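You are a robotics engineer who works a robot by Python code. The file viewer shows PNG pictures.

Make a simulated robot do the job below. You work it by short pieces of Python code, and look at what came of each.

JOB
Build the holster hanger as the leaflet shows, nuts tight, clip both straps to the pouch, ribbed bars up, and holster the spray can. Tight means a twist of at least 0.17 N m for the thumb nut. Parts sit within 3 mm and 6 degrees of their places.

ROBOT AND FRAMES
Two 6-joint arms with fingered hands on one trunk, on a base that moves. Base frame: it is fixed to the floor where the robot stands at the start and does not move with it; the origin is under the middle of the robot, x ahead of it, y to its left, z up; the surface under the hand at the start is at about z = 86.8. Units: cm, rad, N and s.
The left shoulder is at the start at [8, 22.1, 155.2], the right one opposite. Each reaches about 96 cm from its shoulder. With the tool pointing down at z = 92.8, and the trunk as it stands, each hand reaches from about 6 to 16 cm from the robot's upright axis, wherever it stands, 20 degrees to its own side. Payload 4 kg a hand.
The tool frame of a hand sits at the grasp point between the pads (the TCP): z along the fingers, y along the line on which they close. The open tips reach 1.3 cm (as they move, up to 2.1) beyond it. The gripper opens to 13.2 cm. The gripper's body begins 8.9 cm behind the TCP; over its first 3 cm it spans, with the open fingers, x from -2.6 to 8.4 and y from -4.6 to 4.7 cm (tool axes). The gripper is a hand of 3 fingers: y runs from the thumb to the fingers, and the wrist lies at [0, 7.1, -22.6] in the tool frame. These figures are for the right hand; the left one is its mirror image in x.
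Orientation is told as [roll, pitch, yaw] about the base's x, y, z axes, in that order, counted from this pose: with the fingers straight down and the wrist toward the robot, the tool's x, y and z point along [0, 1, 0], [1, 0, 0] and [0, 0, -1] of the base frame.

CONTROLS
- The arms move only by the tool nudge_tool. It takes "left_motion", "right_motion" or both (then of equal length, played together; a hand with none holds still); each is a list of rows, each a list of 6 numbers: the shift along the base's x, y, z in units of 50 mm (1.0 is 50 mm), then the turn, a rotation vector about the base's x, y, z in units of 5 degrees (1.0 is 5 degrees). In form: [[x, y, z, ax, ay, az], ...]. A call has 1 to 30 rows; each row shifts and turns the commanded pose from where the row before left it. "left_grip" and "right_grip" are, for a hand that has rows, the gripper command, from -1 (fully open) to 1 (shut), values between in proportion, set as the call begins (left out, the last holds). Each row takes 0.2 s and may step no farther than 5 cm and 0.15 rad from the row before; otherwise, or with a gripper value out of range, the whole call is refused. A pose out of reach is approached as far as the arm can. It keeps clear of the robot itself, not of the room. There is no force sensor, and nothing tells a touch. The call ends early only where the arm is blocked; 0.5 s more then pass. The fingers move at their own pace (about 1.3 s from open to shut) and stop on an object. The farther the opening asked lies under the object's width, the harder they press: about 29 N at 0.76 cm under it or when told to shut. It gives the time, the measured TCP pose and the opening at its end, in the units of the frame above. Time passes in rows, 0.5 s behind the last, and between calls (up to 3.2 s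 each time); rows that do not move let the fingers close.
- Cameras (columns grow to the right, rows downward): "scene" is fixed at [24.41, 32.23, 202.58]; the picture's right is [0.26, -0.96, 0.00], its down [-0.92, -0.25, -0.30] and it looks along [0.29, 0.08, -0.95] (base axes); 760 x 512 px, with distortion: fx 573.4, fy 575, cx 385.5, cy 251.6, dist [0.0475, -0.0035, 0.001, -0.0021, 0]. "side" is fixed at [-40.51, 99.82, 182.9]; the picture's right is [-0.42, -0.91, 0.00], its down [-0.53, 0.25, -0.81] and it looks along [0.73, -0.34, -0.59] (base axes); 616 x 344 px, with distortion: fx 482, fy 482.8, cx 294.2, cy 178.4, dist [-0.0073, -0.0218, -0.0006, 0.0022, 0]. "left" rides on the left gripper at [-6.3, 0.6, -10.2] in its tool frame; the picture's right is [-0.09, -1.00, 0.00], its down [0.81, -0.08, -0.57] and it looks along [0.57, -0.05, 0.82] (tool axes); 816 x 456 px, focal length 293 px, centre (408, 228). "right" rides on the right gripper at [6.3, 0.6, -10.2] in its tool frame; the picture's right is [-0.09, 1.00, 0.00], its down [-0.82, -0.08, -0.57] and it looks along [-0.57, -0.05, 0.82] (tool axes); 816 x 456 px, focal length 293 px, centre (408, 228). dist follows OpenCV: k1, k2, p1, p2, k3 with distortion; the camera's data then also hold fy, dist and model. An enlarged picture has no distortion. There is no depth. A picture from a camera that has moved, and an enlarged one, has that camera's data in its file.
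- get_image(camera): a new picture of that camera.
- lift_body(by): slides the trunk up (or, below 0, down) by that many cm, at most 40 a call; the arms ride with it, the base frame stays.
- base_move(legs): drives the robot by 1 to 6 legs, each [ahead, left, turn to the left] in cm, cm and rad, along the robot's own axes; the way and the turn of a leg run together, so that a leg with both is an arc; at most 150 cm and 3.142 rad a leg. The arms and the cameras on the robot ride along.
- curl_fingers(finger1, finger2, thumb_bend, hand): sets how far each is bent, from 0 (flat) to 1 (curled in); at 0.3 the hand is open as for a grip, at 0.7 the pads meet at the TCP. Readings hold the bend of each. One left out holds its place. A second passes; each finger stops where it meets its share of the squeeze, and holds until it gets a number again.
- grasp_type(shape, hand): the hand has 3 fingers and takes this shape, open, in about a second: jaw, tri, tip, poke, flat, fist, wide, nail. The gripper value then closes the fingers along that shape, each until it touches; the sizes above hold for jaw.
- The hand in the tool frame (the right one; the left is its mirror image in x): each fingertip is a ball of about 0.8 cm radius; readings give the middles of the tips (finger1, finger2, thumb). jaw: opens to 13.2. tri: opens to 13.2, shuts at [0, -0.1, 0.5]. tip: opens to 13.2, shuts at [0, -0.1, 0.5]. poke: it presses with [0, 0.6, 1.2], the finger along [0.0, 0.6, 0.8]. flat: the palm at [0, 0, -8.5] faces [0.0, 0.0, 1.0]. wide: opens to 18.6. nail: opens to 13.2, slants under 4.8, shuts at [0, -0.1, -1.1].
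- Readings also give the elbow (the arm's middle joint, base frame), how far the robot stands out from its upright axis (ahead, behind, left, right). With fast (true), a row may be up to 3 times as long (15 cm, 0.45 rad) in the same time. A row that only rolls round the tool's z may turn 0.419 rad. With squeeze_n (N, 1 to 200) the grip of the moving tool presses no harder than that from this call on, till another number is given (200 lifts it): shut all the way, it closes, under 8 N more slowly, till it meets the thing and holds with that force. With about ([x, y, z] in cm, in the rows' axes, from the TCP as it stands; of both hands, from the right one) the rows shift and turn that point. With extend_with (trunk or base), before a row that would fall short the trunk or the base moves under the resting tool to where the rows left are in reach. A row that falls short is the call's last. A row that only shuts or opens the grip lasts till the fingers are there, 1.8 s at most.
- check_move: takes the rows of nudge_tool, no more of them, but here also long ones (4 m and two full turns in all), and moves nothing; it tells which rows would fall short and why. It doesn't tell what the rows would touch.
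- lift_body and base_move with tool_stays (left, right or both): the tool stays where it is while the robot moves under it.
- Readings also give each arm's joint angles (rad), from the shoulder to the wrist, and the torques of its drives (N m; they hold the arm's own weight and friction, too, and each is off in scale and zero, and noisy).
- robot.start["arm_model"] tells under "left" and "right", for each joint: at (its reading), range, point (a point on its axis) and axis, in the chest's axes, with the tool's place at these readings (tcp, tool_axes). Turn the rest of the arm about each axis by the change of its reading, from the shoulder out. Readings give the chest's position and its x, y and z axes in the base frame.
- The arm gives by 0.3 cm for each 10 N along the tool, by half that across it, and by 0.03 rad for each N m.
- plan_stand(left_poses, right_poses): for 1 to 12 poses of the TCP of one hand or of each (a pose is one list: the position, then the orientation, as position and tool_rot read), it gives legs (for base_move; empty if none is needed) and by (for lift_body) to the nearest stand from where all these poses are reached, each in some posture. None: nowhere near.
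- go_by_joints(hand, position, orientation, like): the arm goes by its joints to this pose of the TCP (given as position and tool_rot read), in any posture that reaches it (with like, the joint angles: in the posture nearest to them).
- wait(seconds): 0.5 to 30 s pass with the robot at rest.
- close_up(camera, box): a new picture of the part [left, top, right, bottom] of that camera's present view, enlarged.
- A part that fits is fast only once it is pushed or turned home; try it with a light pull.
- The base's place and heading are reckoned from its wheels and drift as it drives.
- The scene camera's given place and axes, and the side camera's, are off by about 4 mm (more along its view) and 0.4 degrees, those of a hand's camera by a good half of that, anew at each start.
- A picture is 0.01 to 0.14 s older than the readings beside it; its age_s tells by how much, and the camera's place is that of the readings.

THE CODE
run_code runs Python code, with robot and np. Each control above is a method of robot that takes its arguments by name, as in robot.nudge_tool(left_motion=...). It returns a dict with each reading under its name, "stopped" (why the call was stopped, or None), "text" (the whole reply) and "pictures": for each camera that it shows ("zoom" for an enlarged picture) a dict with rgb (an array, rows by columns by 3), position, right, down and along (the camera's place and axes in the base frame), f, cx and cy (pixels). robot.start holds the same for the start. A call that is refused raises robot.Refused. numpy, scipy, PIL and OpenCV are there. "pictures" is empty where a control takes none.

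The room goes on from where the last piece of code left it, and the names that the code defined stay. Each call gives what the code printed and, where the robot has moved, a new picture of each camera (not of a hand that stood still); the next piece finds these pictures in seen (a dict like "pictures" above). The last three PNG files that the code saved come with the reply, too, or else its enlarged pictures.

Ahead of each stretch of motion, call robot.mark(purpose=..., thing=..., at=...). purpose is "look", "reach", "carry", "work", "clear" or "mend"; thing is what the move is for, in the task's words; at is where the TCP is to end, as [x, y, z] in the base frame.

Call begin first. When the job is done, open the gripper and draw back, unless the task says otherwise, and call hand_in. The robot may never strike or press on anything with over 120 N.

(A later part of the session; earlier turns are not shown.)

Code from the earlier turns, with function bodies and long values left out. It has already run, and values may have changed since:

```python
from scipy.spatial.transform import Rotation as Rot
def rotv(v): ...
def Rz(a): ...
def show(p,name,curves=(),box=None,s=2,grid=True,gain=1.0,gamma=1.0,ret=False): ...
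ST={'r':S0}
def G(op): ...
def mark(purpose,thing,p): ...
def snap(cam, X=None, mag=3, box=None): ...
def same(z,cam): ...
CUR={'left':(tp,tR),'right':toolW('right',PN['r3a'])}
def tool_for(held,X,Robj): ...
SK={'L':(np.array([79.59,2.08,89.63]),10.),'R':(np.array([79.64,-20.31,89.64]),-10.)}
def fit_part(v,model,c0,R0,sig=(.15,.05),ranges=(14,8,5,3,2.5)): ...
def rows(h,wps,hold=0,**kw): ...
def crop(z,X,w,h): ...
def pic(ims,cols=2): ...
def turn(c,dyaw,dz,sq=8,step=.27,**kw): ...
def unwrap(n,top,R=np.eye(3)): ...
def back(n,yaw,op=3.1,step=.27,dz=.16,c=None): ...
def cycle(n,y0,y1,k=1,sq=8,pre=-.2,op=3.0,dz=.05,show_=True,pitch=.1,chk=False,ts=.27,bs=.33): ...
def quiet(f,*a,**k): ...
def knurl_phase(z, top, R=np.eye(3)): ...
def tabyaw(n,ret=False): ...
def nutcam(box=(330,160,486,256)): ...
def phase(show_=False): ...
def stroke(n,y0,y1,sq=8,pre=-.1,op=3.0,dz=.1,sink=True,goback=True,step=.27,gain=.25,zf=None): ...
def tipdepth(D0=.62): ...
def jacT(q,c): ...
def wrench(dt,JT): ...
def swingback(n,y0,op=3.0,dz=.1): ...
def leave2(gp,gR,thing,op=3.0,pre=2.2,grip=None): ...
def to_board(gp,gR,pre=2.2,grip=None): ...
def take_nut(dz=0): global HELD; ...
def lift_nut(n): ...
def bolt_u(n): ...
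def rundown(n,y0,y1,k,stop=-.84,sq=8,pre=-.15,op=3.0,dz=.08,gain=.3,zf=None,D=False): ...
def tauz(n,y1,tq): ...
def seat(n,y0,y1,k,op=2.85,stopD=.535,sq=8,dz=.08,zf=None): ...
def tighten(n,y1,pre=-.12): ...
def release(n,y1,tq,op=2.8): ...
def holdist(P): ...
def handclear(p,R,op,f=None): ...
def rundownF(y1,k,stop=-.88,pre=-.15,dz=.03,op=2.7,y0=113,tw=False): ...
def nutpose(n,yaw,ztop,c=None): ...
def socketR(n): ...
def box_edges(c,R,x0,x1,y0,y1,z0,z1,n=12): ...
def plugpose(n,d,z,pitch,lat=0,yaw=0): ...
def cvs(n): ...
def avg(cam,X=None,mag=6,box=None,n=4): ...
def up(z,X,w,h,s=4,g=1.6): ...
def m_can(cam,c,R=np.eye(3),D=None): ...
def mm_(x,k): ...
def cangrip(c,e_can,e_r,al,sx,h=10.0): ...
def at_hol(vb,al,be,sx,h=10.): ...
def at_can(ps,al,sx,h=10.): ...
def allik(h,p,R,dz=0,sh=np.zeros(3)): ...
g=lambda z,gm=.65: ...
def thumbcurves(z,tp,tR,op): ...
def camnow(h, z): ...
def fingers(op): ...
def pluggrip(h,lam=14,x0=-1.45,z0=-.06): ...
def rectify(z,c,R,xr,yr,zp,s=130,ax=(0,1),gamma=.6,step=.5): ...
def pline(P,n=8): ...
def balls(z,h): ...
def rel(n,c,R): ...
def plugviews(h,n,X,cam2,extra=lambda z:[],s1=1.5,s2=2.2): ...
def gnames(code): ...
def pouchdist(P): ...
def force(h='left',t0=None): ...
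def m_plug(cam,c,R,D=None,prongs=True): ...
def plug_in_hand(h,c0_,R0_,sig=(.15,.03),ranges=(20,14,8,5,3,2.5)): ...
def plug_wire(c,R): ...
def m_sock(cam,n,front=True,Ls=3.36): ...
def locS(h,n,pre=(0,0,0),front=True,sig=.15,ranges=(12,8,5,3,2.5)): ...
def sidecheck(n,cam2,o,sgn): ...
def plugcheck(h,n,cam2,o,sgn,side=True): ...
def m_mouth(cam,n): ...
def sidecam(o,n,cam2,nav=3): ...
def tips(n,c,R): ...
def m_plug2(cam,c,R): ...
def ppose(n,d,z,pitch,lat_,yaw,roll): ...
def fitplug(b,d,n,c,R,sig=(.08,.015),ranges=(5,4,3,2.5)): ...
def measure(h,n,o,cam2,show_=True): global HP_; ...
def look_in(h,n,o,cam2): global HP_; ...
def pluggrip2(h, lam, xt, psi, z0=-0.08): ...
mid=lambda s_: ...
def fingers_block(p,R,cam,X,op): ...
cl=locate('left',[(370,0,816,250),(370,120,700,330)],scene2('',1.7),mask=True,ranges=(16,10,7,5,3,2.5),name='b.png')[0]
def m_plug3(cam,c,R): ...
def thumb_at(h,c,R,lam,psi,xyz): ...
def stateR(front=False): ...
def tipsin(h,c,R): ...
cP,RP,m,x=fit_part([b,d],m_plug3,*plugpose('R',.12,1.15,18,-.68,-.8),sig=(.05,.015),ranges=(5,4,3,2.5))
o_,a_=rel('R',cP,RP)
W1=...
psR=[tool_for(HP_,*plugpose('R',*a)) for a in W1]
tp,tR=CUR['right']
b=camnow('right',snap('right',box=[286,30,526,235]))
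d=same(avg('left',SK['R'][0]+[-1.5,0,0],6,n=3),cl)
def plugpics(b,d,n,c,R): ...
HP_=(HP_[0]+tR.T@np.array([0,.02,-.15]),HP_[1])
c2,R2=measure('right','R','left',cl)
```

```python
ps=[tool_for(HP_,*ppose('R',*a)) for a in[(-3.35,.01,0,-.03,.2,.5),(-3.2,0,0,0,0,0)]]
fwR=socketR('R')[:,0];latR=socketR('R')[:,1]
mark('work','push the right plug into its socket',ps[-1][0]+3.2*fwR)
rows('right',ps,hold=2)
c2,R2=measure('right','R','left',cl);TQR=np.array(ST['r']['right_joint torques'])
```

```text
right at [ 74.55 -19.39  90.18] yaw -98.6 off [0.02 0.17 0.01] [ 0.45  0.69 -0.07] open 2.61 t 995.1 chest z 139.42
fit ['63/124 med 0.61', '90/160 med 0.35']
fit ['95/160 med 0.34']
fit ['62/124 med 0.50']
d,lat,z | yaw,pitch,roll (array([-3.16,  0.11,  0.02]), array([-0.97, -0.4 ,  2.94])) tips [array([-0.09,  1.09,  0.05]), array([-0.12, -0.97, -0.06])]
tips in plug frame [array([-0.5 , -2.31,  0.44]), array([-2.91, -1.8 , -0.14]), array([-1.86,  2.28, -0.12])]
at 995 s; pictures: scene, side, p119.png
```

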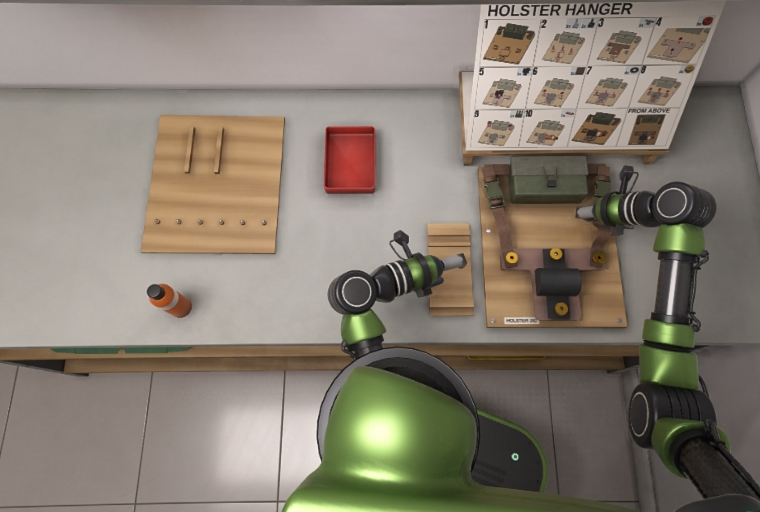

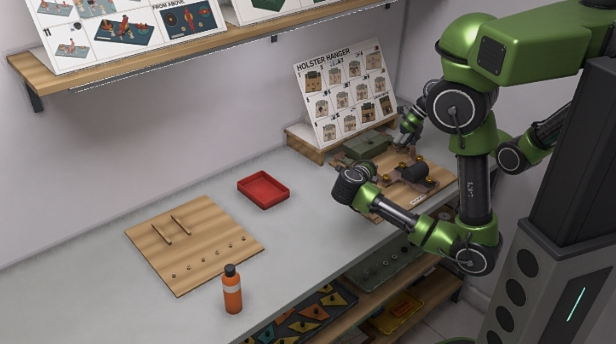

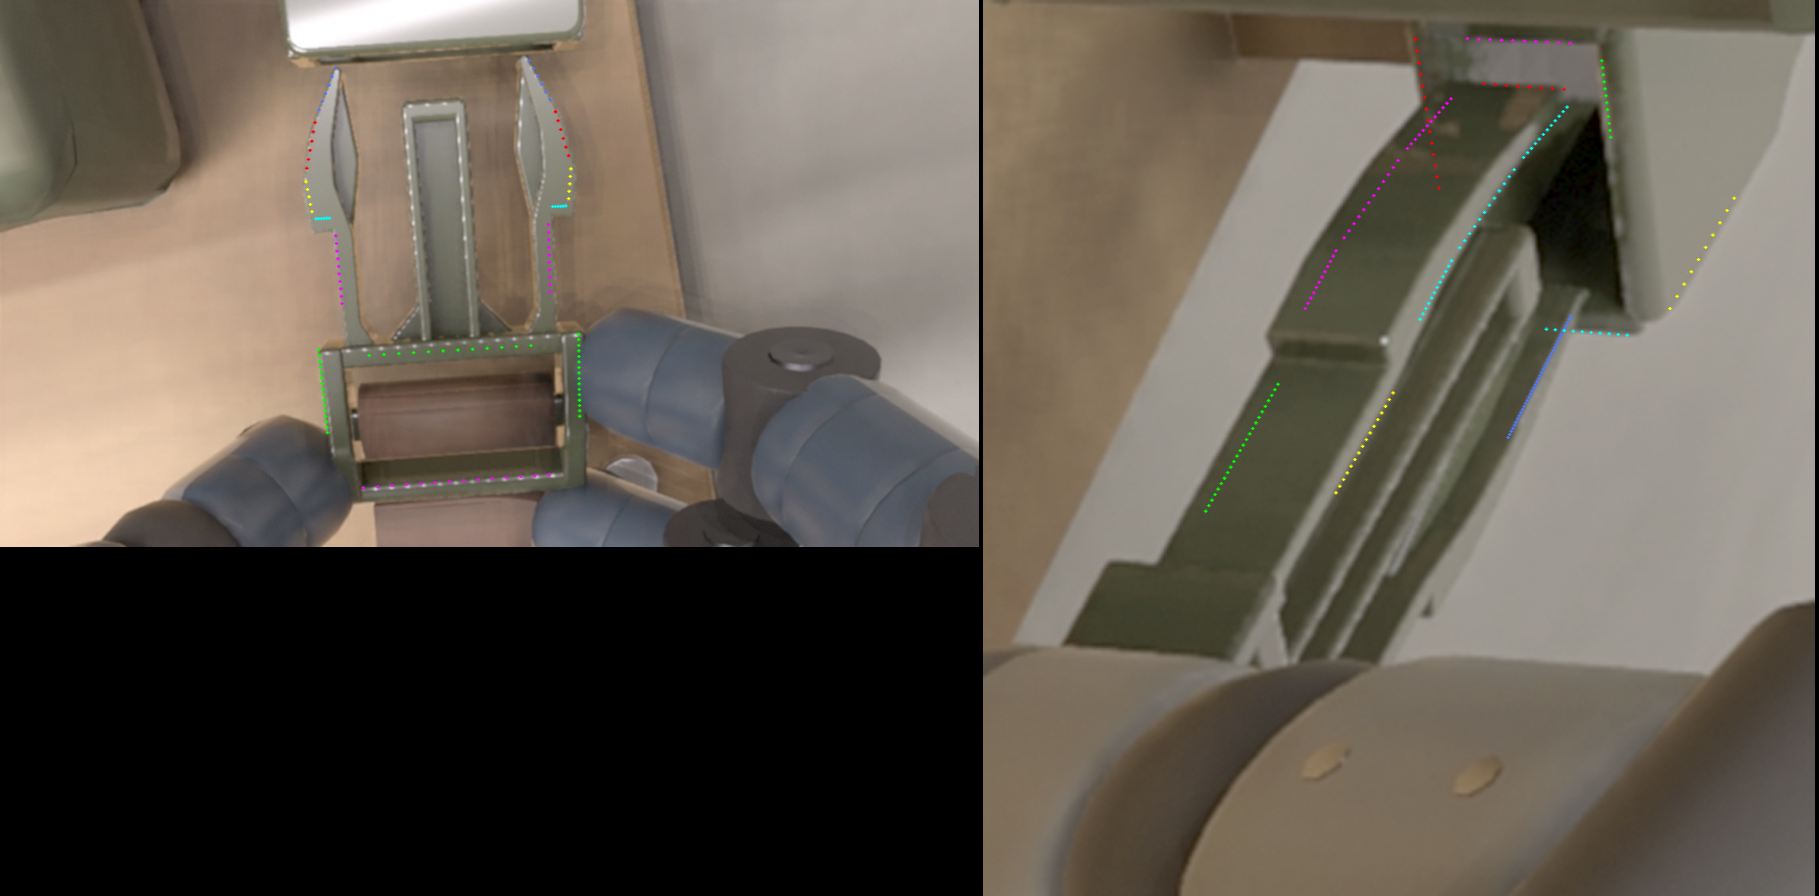

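```python
tp,tR=CUR['right'];c2,R2=ppose('R',-3.16,-.05,-.4,.1,-.3,0);HP_=(tR.T@(c2-tp),tR.T@R2)
c2,R2=measure('right','R','left',cl)
```

```text
fit ['57/124 med 0.51', '156/160 med 0.44']
fit ['150/160 med 0.40']
fit ['56/124 med 0.54']
d,lat,z | yaw,pitch,roll (array([-3.16,  0.11, -0.03]), array([-0.93, -0.63,  0.27])) tips [array([-0.09,  1.09, -0.05]), array([-0.12, -0.97, -0.06])]
tips in plug frame [array([-0.5 , -2.32,  0.37]), array([-2.91, -1.78, -0.2 ]), array([-1.86,  2.29,  0.02])]
at 995 s; pictures: p120.png
```

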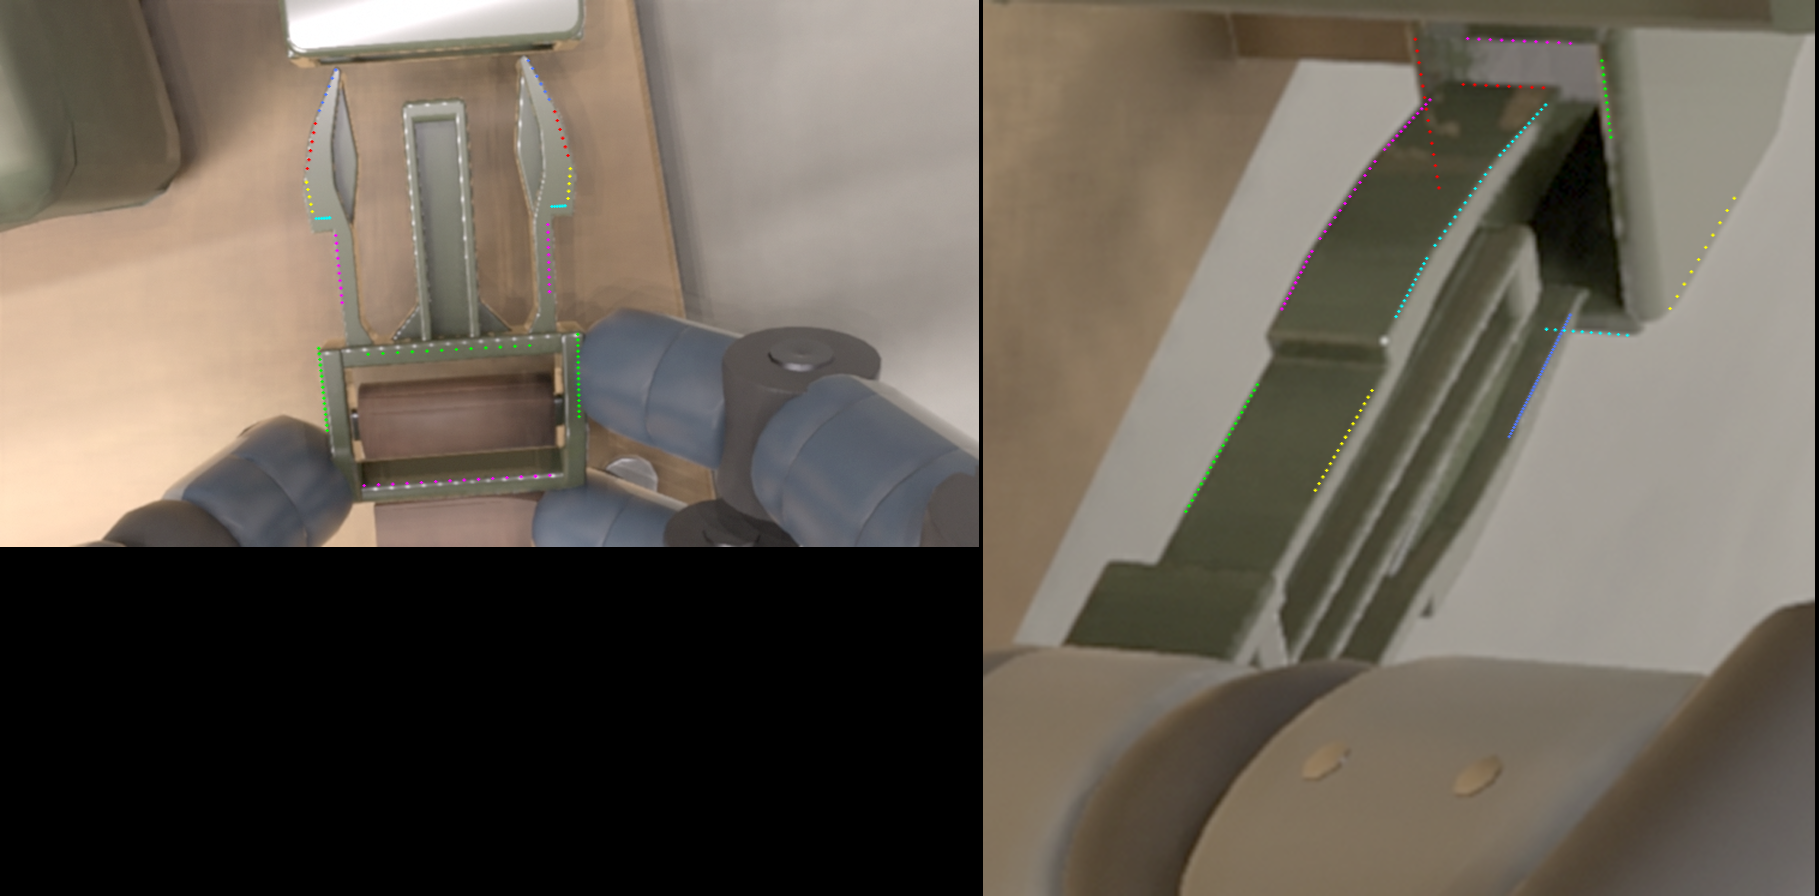

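```python
tp,tR=CUR['right'];o_=np.array([0,0,.055])-.04*latR
rows('right',[(tp+o_,tR),(tp+o_+.1*fwR,tR),(tp+o_+.24*fwR,tR)],hold=1)
c2,R2=measure('right','R','left',cl);print(np.array(ST['r']['right_joint torques'])-TQR)
```

```text
right at [ 74.64 -19.56  90.15] yaw -98.6 off [-0.18  0.   -0.11] [ 0.22  1.11 -0.13] open 2.61 t 996.1 chest z 139.42
fit ['53/124 med 0.63', '151/160 med 0.42']
fit ['145/160 med 0.41']
fit ['54/124 med 0.59']
d,lat,z | yaw,pitch,roll (array([-2.94, -0.07,  0.04]), array([-0.97, -0.52,  0.35])) tips [array([0.14, 0.91, 0.02]), array([ 0.11, -1.15,  0.01])]
tips in plug frame [array([-0.5 , -2.32,  0.37]), array([-2.91, -1.78, -0.2 ]), array([-1.86,  2.28,  0.02])]
[ 0.23  0.68 -0.11  0.16  0.07 -0.1  -0.09]
at 996 s; pictures: scene, side, p121.png
```

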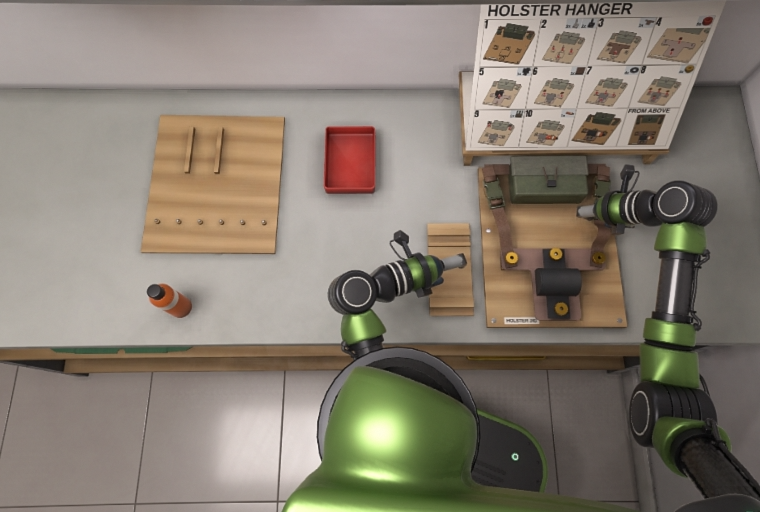

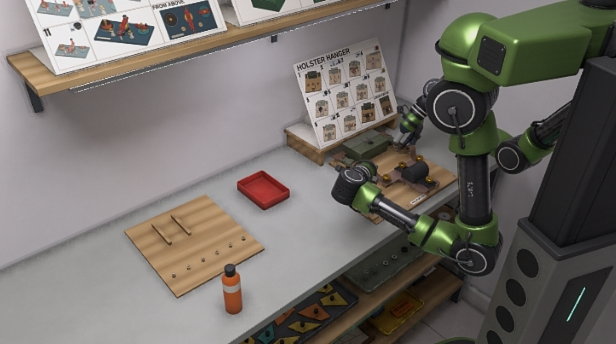

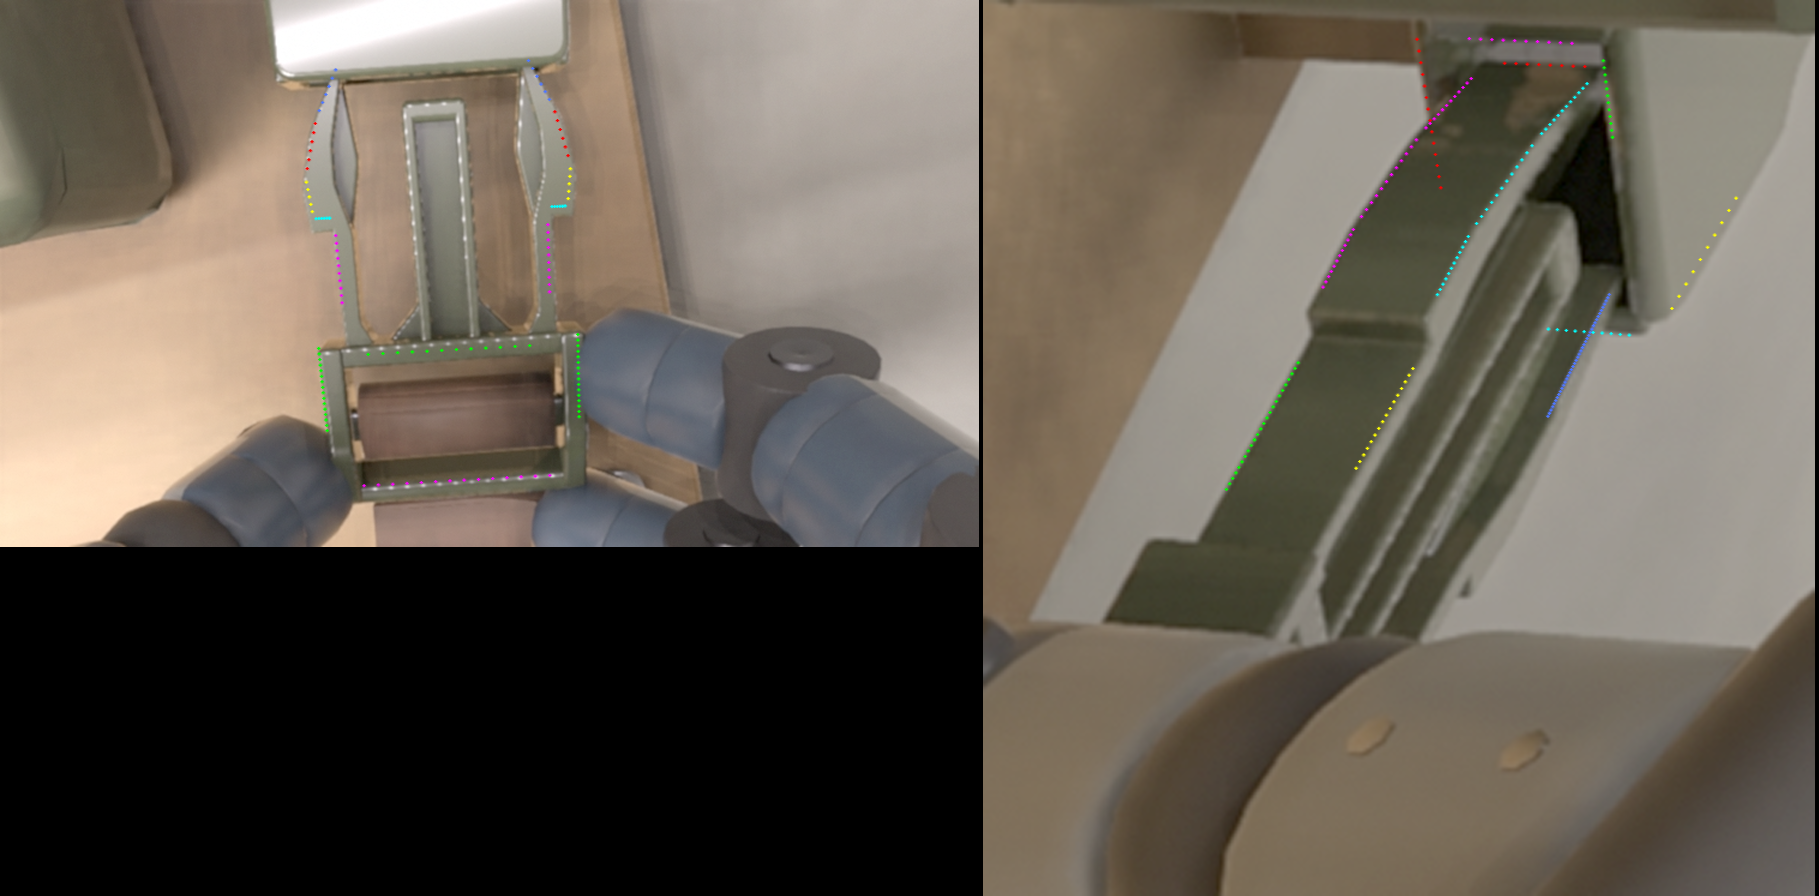

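```python
tp,tR=CUR['right'];TQR=np.array(ST['r']['right_joint torques'])
rows('right',[(tp+s_*fwR+min(s_/.2,1)*.06*latR,tR) for s_ in(.12,.27,.45,.65,.9,1.15,1.4)],hold=1)
def look_R():
    quiet(locS,'right','R');tp,tR=CUR['right'];c,R=tp+tR@HP_[0],tR@HP_[1]
    b=camnow('right',snap('right',box=[286,65,526,235]));d=same(snap('left',SK['R'][0]+[-1.5,0,0],6),cl)
    print('if no slip',rel('R',c,R),ST['r']['right_fingertips'],'dtq',np.array(ST['r']['right_joint torques'])-TQR,'pouch',handclear(tp,tR,2.9,pouchdist))
    pic([show(b,None,m_plug(b,c,R),s=1.5,grid=False,gamma=.7),show(d,None,[],s=2.2,box=(280,80,600,400),grid=False,gamma=.6)],2)
look_R()
```

```text
right at [ 75.73 -19.86  90.04] yaw -98.6 off [-0.44  0.01 -0.23] [ 0.27  1.31 -0.1 ] open 2.56 t 997.8 chest z 139.41
if no slip (array([-1.7 , -0.03, -0.09]), array([-0.93, -1.05,  0.65])) [[1.23, 2.06, 0.44], [-1.21, 1.5, 0.55], [-0.06, -2.32, 0.31]] dtq [-0.99  4.46  0.05  1.04 -0.04  1.41 -0.36] pouch 1.6840262223409839
at 998 s; pictures: scene, right, side, p122.png
```

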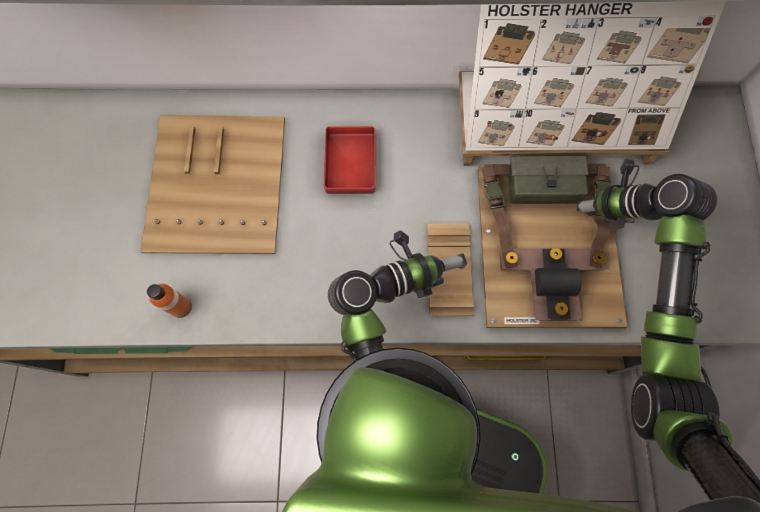

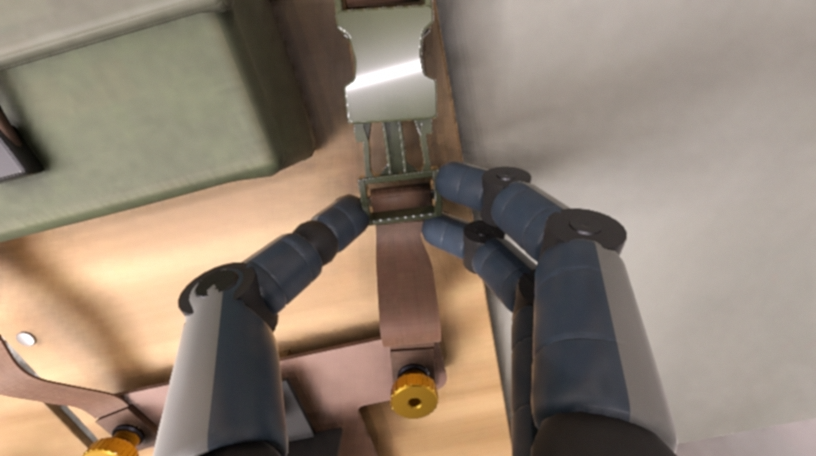

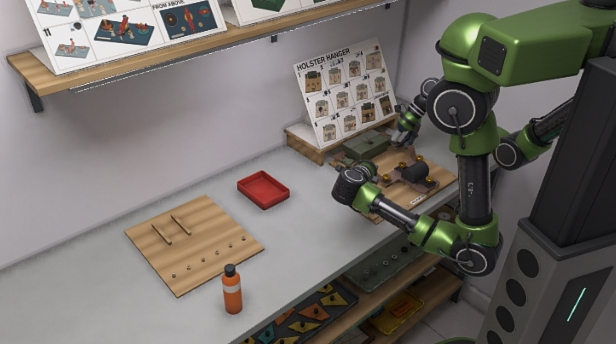

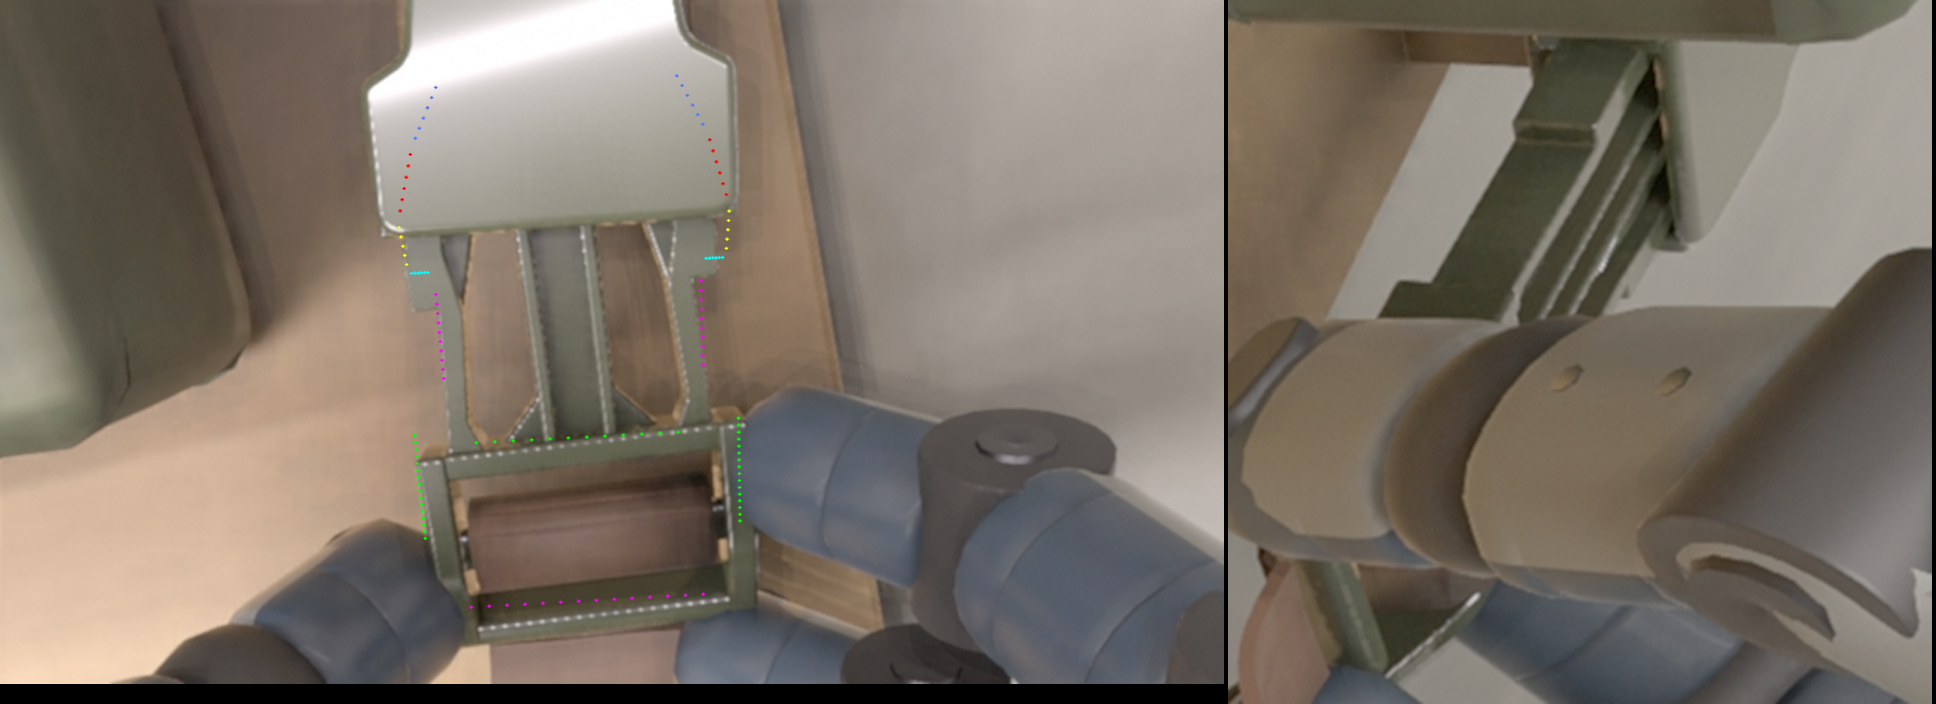

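```python
tp,tR=CUR['right']
rows('right',[(tp+s_*fwR+min(s_/.4,1)*(.05*latR+[0,0,.06]),tR) for s_ in(.2,.45,.7,.95,1.15)],hold=1)
look_R()
```

```text
right at [ 77.03 -19.92  90.1 ] yaw -98.5 off [-0.12  0.1  -0.11] [-0.25  1.16 -0.04] open 2.56 t 999.2 chest z 139.41
if no slip (array([-0.48, -0.  , -0.22]), array([-0.94, -1.67,  0.51])) [[1.12, 2.19, 0.55], [-1.21, 1.5, 0.55], [-0.06, -2.32, 0.31]] dtq [-2.38  4.17  0.32  0.89  0.38  0.96 -0.36] pouch 0.5438520119369801
at 999 s; pictures: scene, right, side, p123.png
```

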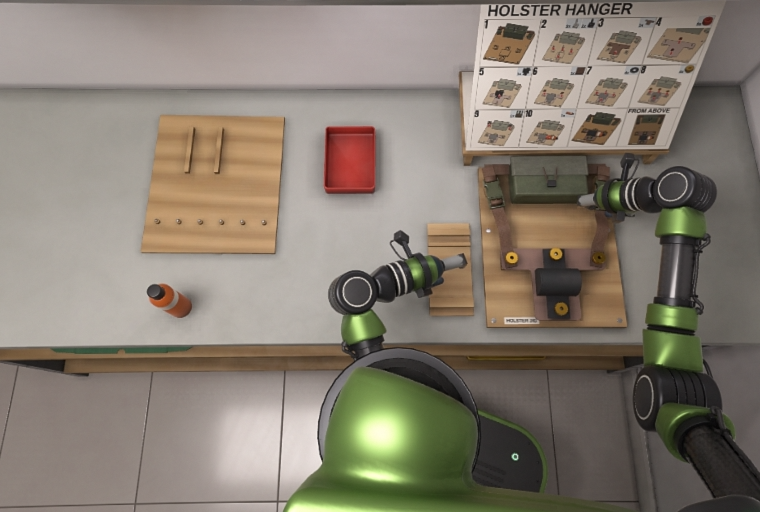

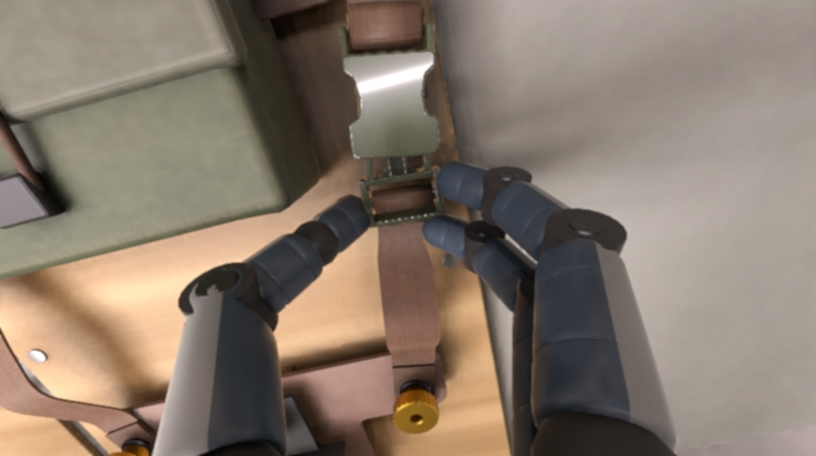

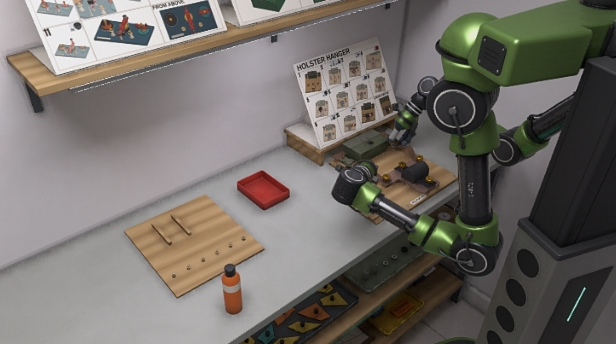

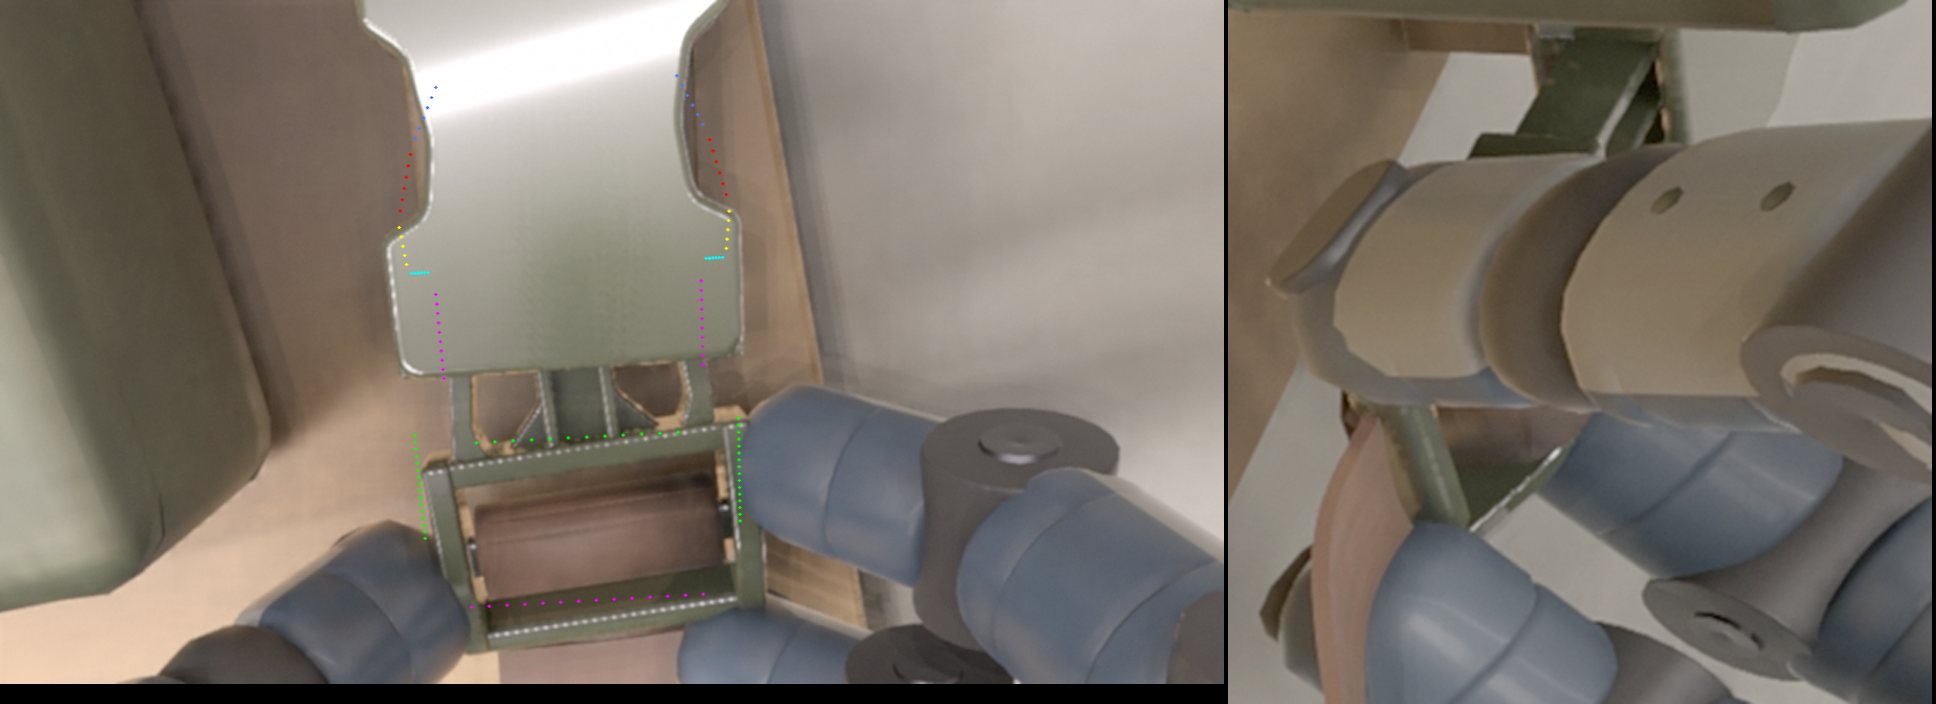

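```python
g_=pluggrip2('right',11,-2.5,6,-.17);tp,tR=CUR['right'];p,Rt=tool_for(g_,*plugpose('R',-.8,0,0,.03));print(p-tp,np.degrees(Rot.from_matrix(Rt@tR.T).as_rotvec()),handclear(p+1.1*fwR+.2*latR,Rt,2.8,pouchdist),handclear(tp,tR,3.9,pouchdist))
mid=lambda s_:(tp+(p-tp)*s_,rotv(s_*Rot.from_matrix(Rt@tR.T).as_rotvec())@tR)
mark('reach','right strap plug: hold it further back',p)
r=rows('right',[(tp-.08*fwR,tR),(tp-.1*fwR,tR),mid(.45),mid(.8),mid(1)],hold=2,grip={'right':G(3.9)},sq=12)
quiet(locS,'right','R');b,c2,R2=plug_in_hand('right',*plugpose('R',-.75,0,0,0,2),sig=(.08,.02),ranges=(10,8,6,4,3,2.5));print(rel('R',c2,R2))
d=same(snap('left',SK['R'][0]+[-1.5,0,0],6),cl)
pic([show(b,None,m_plug(b,c2,R2)+balls(b,'right'),s=1.4,grid=False,gamma=.7),show(d,None,plug_wire(c2,R2)+balls(d,'right'),s=2.2,box=(250,80,600,440),grid=False,gamma=.6)],2)
```

```text
[-0.66  0.32 -0.19] [3.24 2.9  4.43] 0.2346771098270879 0.37036969456030433
right at [ 76.59 -19.65  90.13] yaw -94.3 off [0.04 0.08 0.27] [-0.29 -0.04 -0.34] open 3.85 t 1001.4 chest z 139.41
fit ['65/124 med 0.40']
part at [ 78.75 -20.24  89.53] rot [ 0.2 -1.9 -7.4] moved [-0.16 -0.06 -0.11]
tips in plug frame [array([-0.64, -2.33,  0.1 ]), array([-2.95, -2.49, -0.15]), array([-2.09,  3.09,  0.05])]
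(array([-0.89, -0.09, -0.11]), array([2.62, 1.88, 0.33]))
at 1001 s; pictures: scene, right, side, p124.png
```

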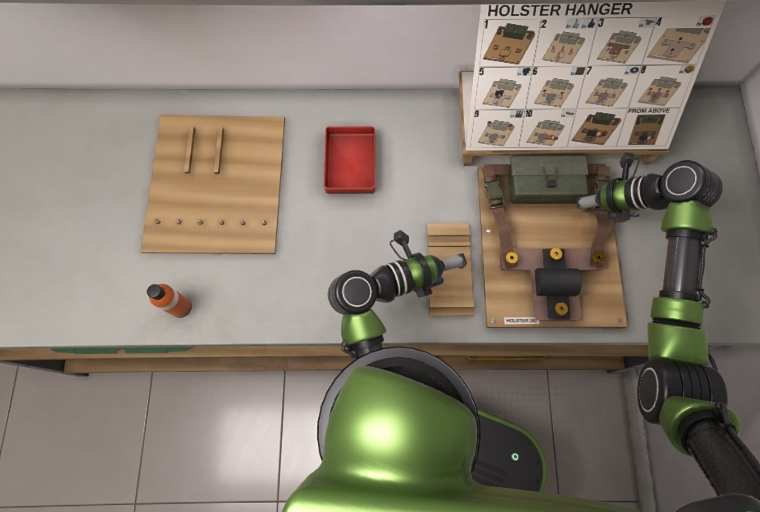

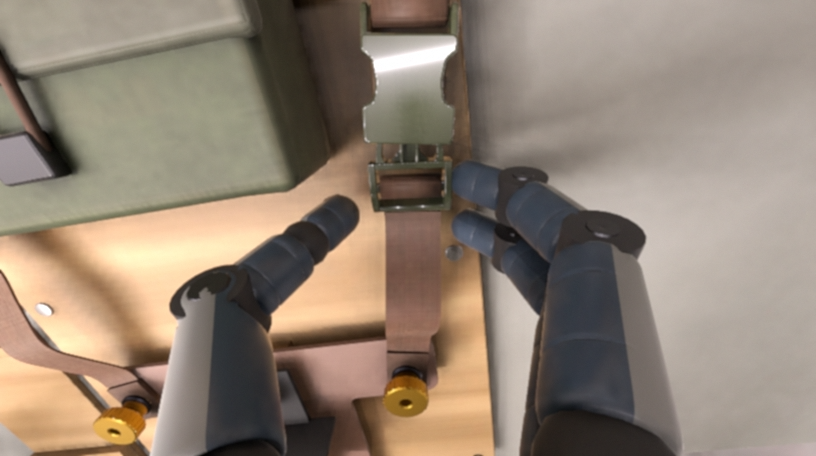

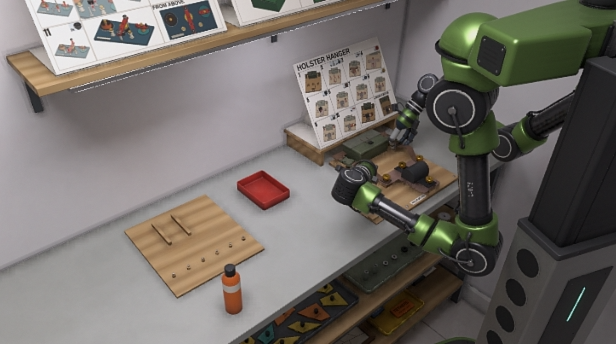

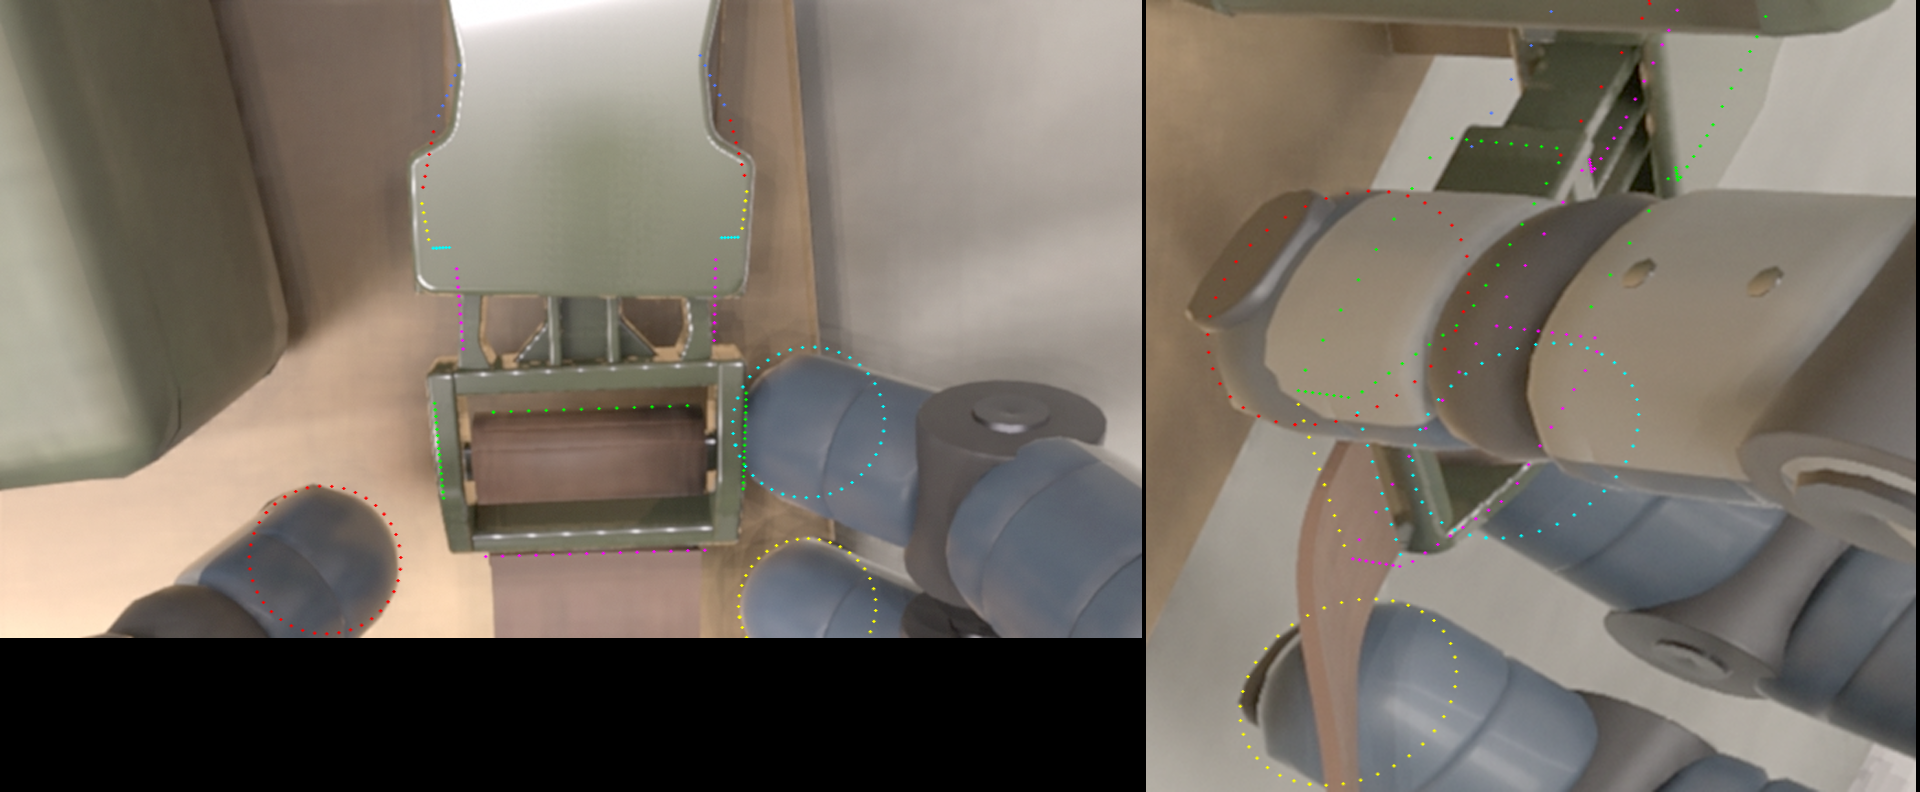

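```python
tp,tR=CUR['right'];TQR=np.array(ST['r']['right_joint torques']);t1=tp-.18*fwR-.1*latR+[0,0,.08];print(handclear(t1+1.15*fwR,tR,2.7,pouchdist))
rows('right',[(t1,tR)],hold=0)
mark('work','push the right plug home',t1+1.15*fwR)
r=rows('right',[(t1+s_*fwR,tR) for s_ in(0,0,.2,.45,.7,.9,1.05,1.15)],hold=1,grip={'right':G(2.65)},sq=12)
quiet(locS,'right','R');b=camnow('right',snap('right',box=[286,65,526,235]));d=same(snap('left',SK['R'][0]+[-1.5,0,0],6),cl)
print(r['right_fingertips'],np.array(ST['r']['right_joint torques'])-TQR,handclear(*CUR['right'],2.8,pouchdist))
pic([show(b,None,[],s=1.6,grid=False,gamma=.7),show(d,None,[],s=2,box=(250,80,600,440),grid=False,gamma=.6)],2)
```

```text
0.23112979553287172
right at [ 76.42 -19.69  90.15] yaw -94.3 off [-0.18  0.04  0.16] [-0.18 -0.37 -0.16] open 3.84 t 1002.3 chest z 139.45
right at [ 77.51 -19.82  90.08] yaw -94.5 off [-0.22  0.11  0.09] [-0.22 -0.14 -0.34] open 2.87 t 1005.1 chest z 139.45
[[1.25, 2.53, 0.63], [-1.19, 2.04, 0.36], [-0.03, -2.18, 0.36]] [-0.85  2.69  0.31  1.52 -0.08  0.91 -0.33] 0.1436151508039617
at 1005 s; pictures: scene, right, side, p125.png
```

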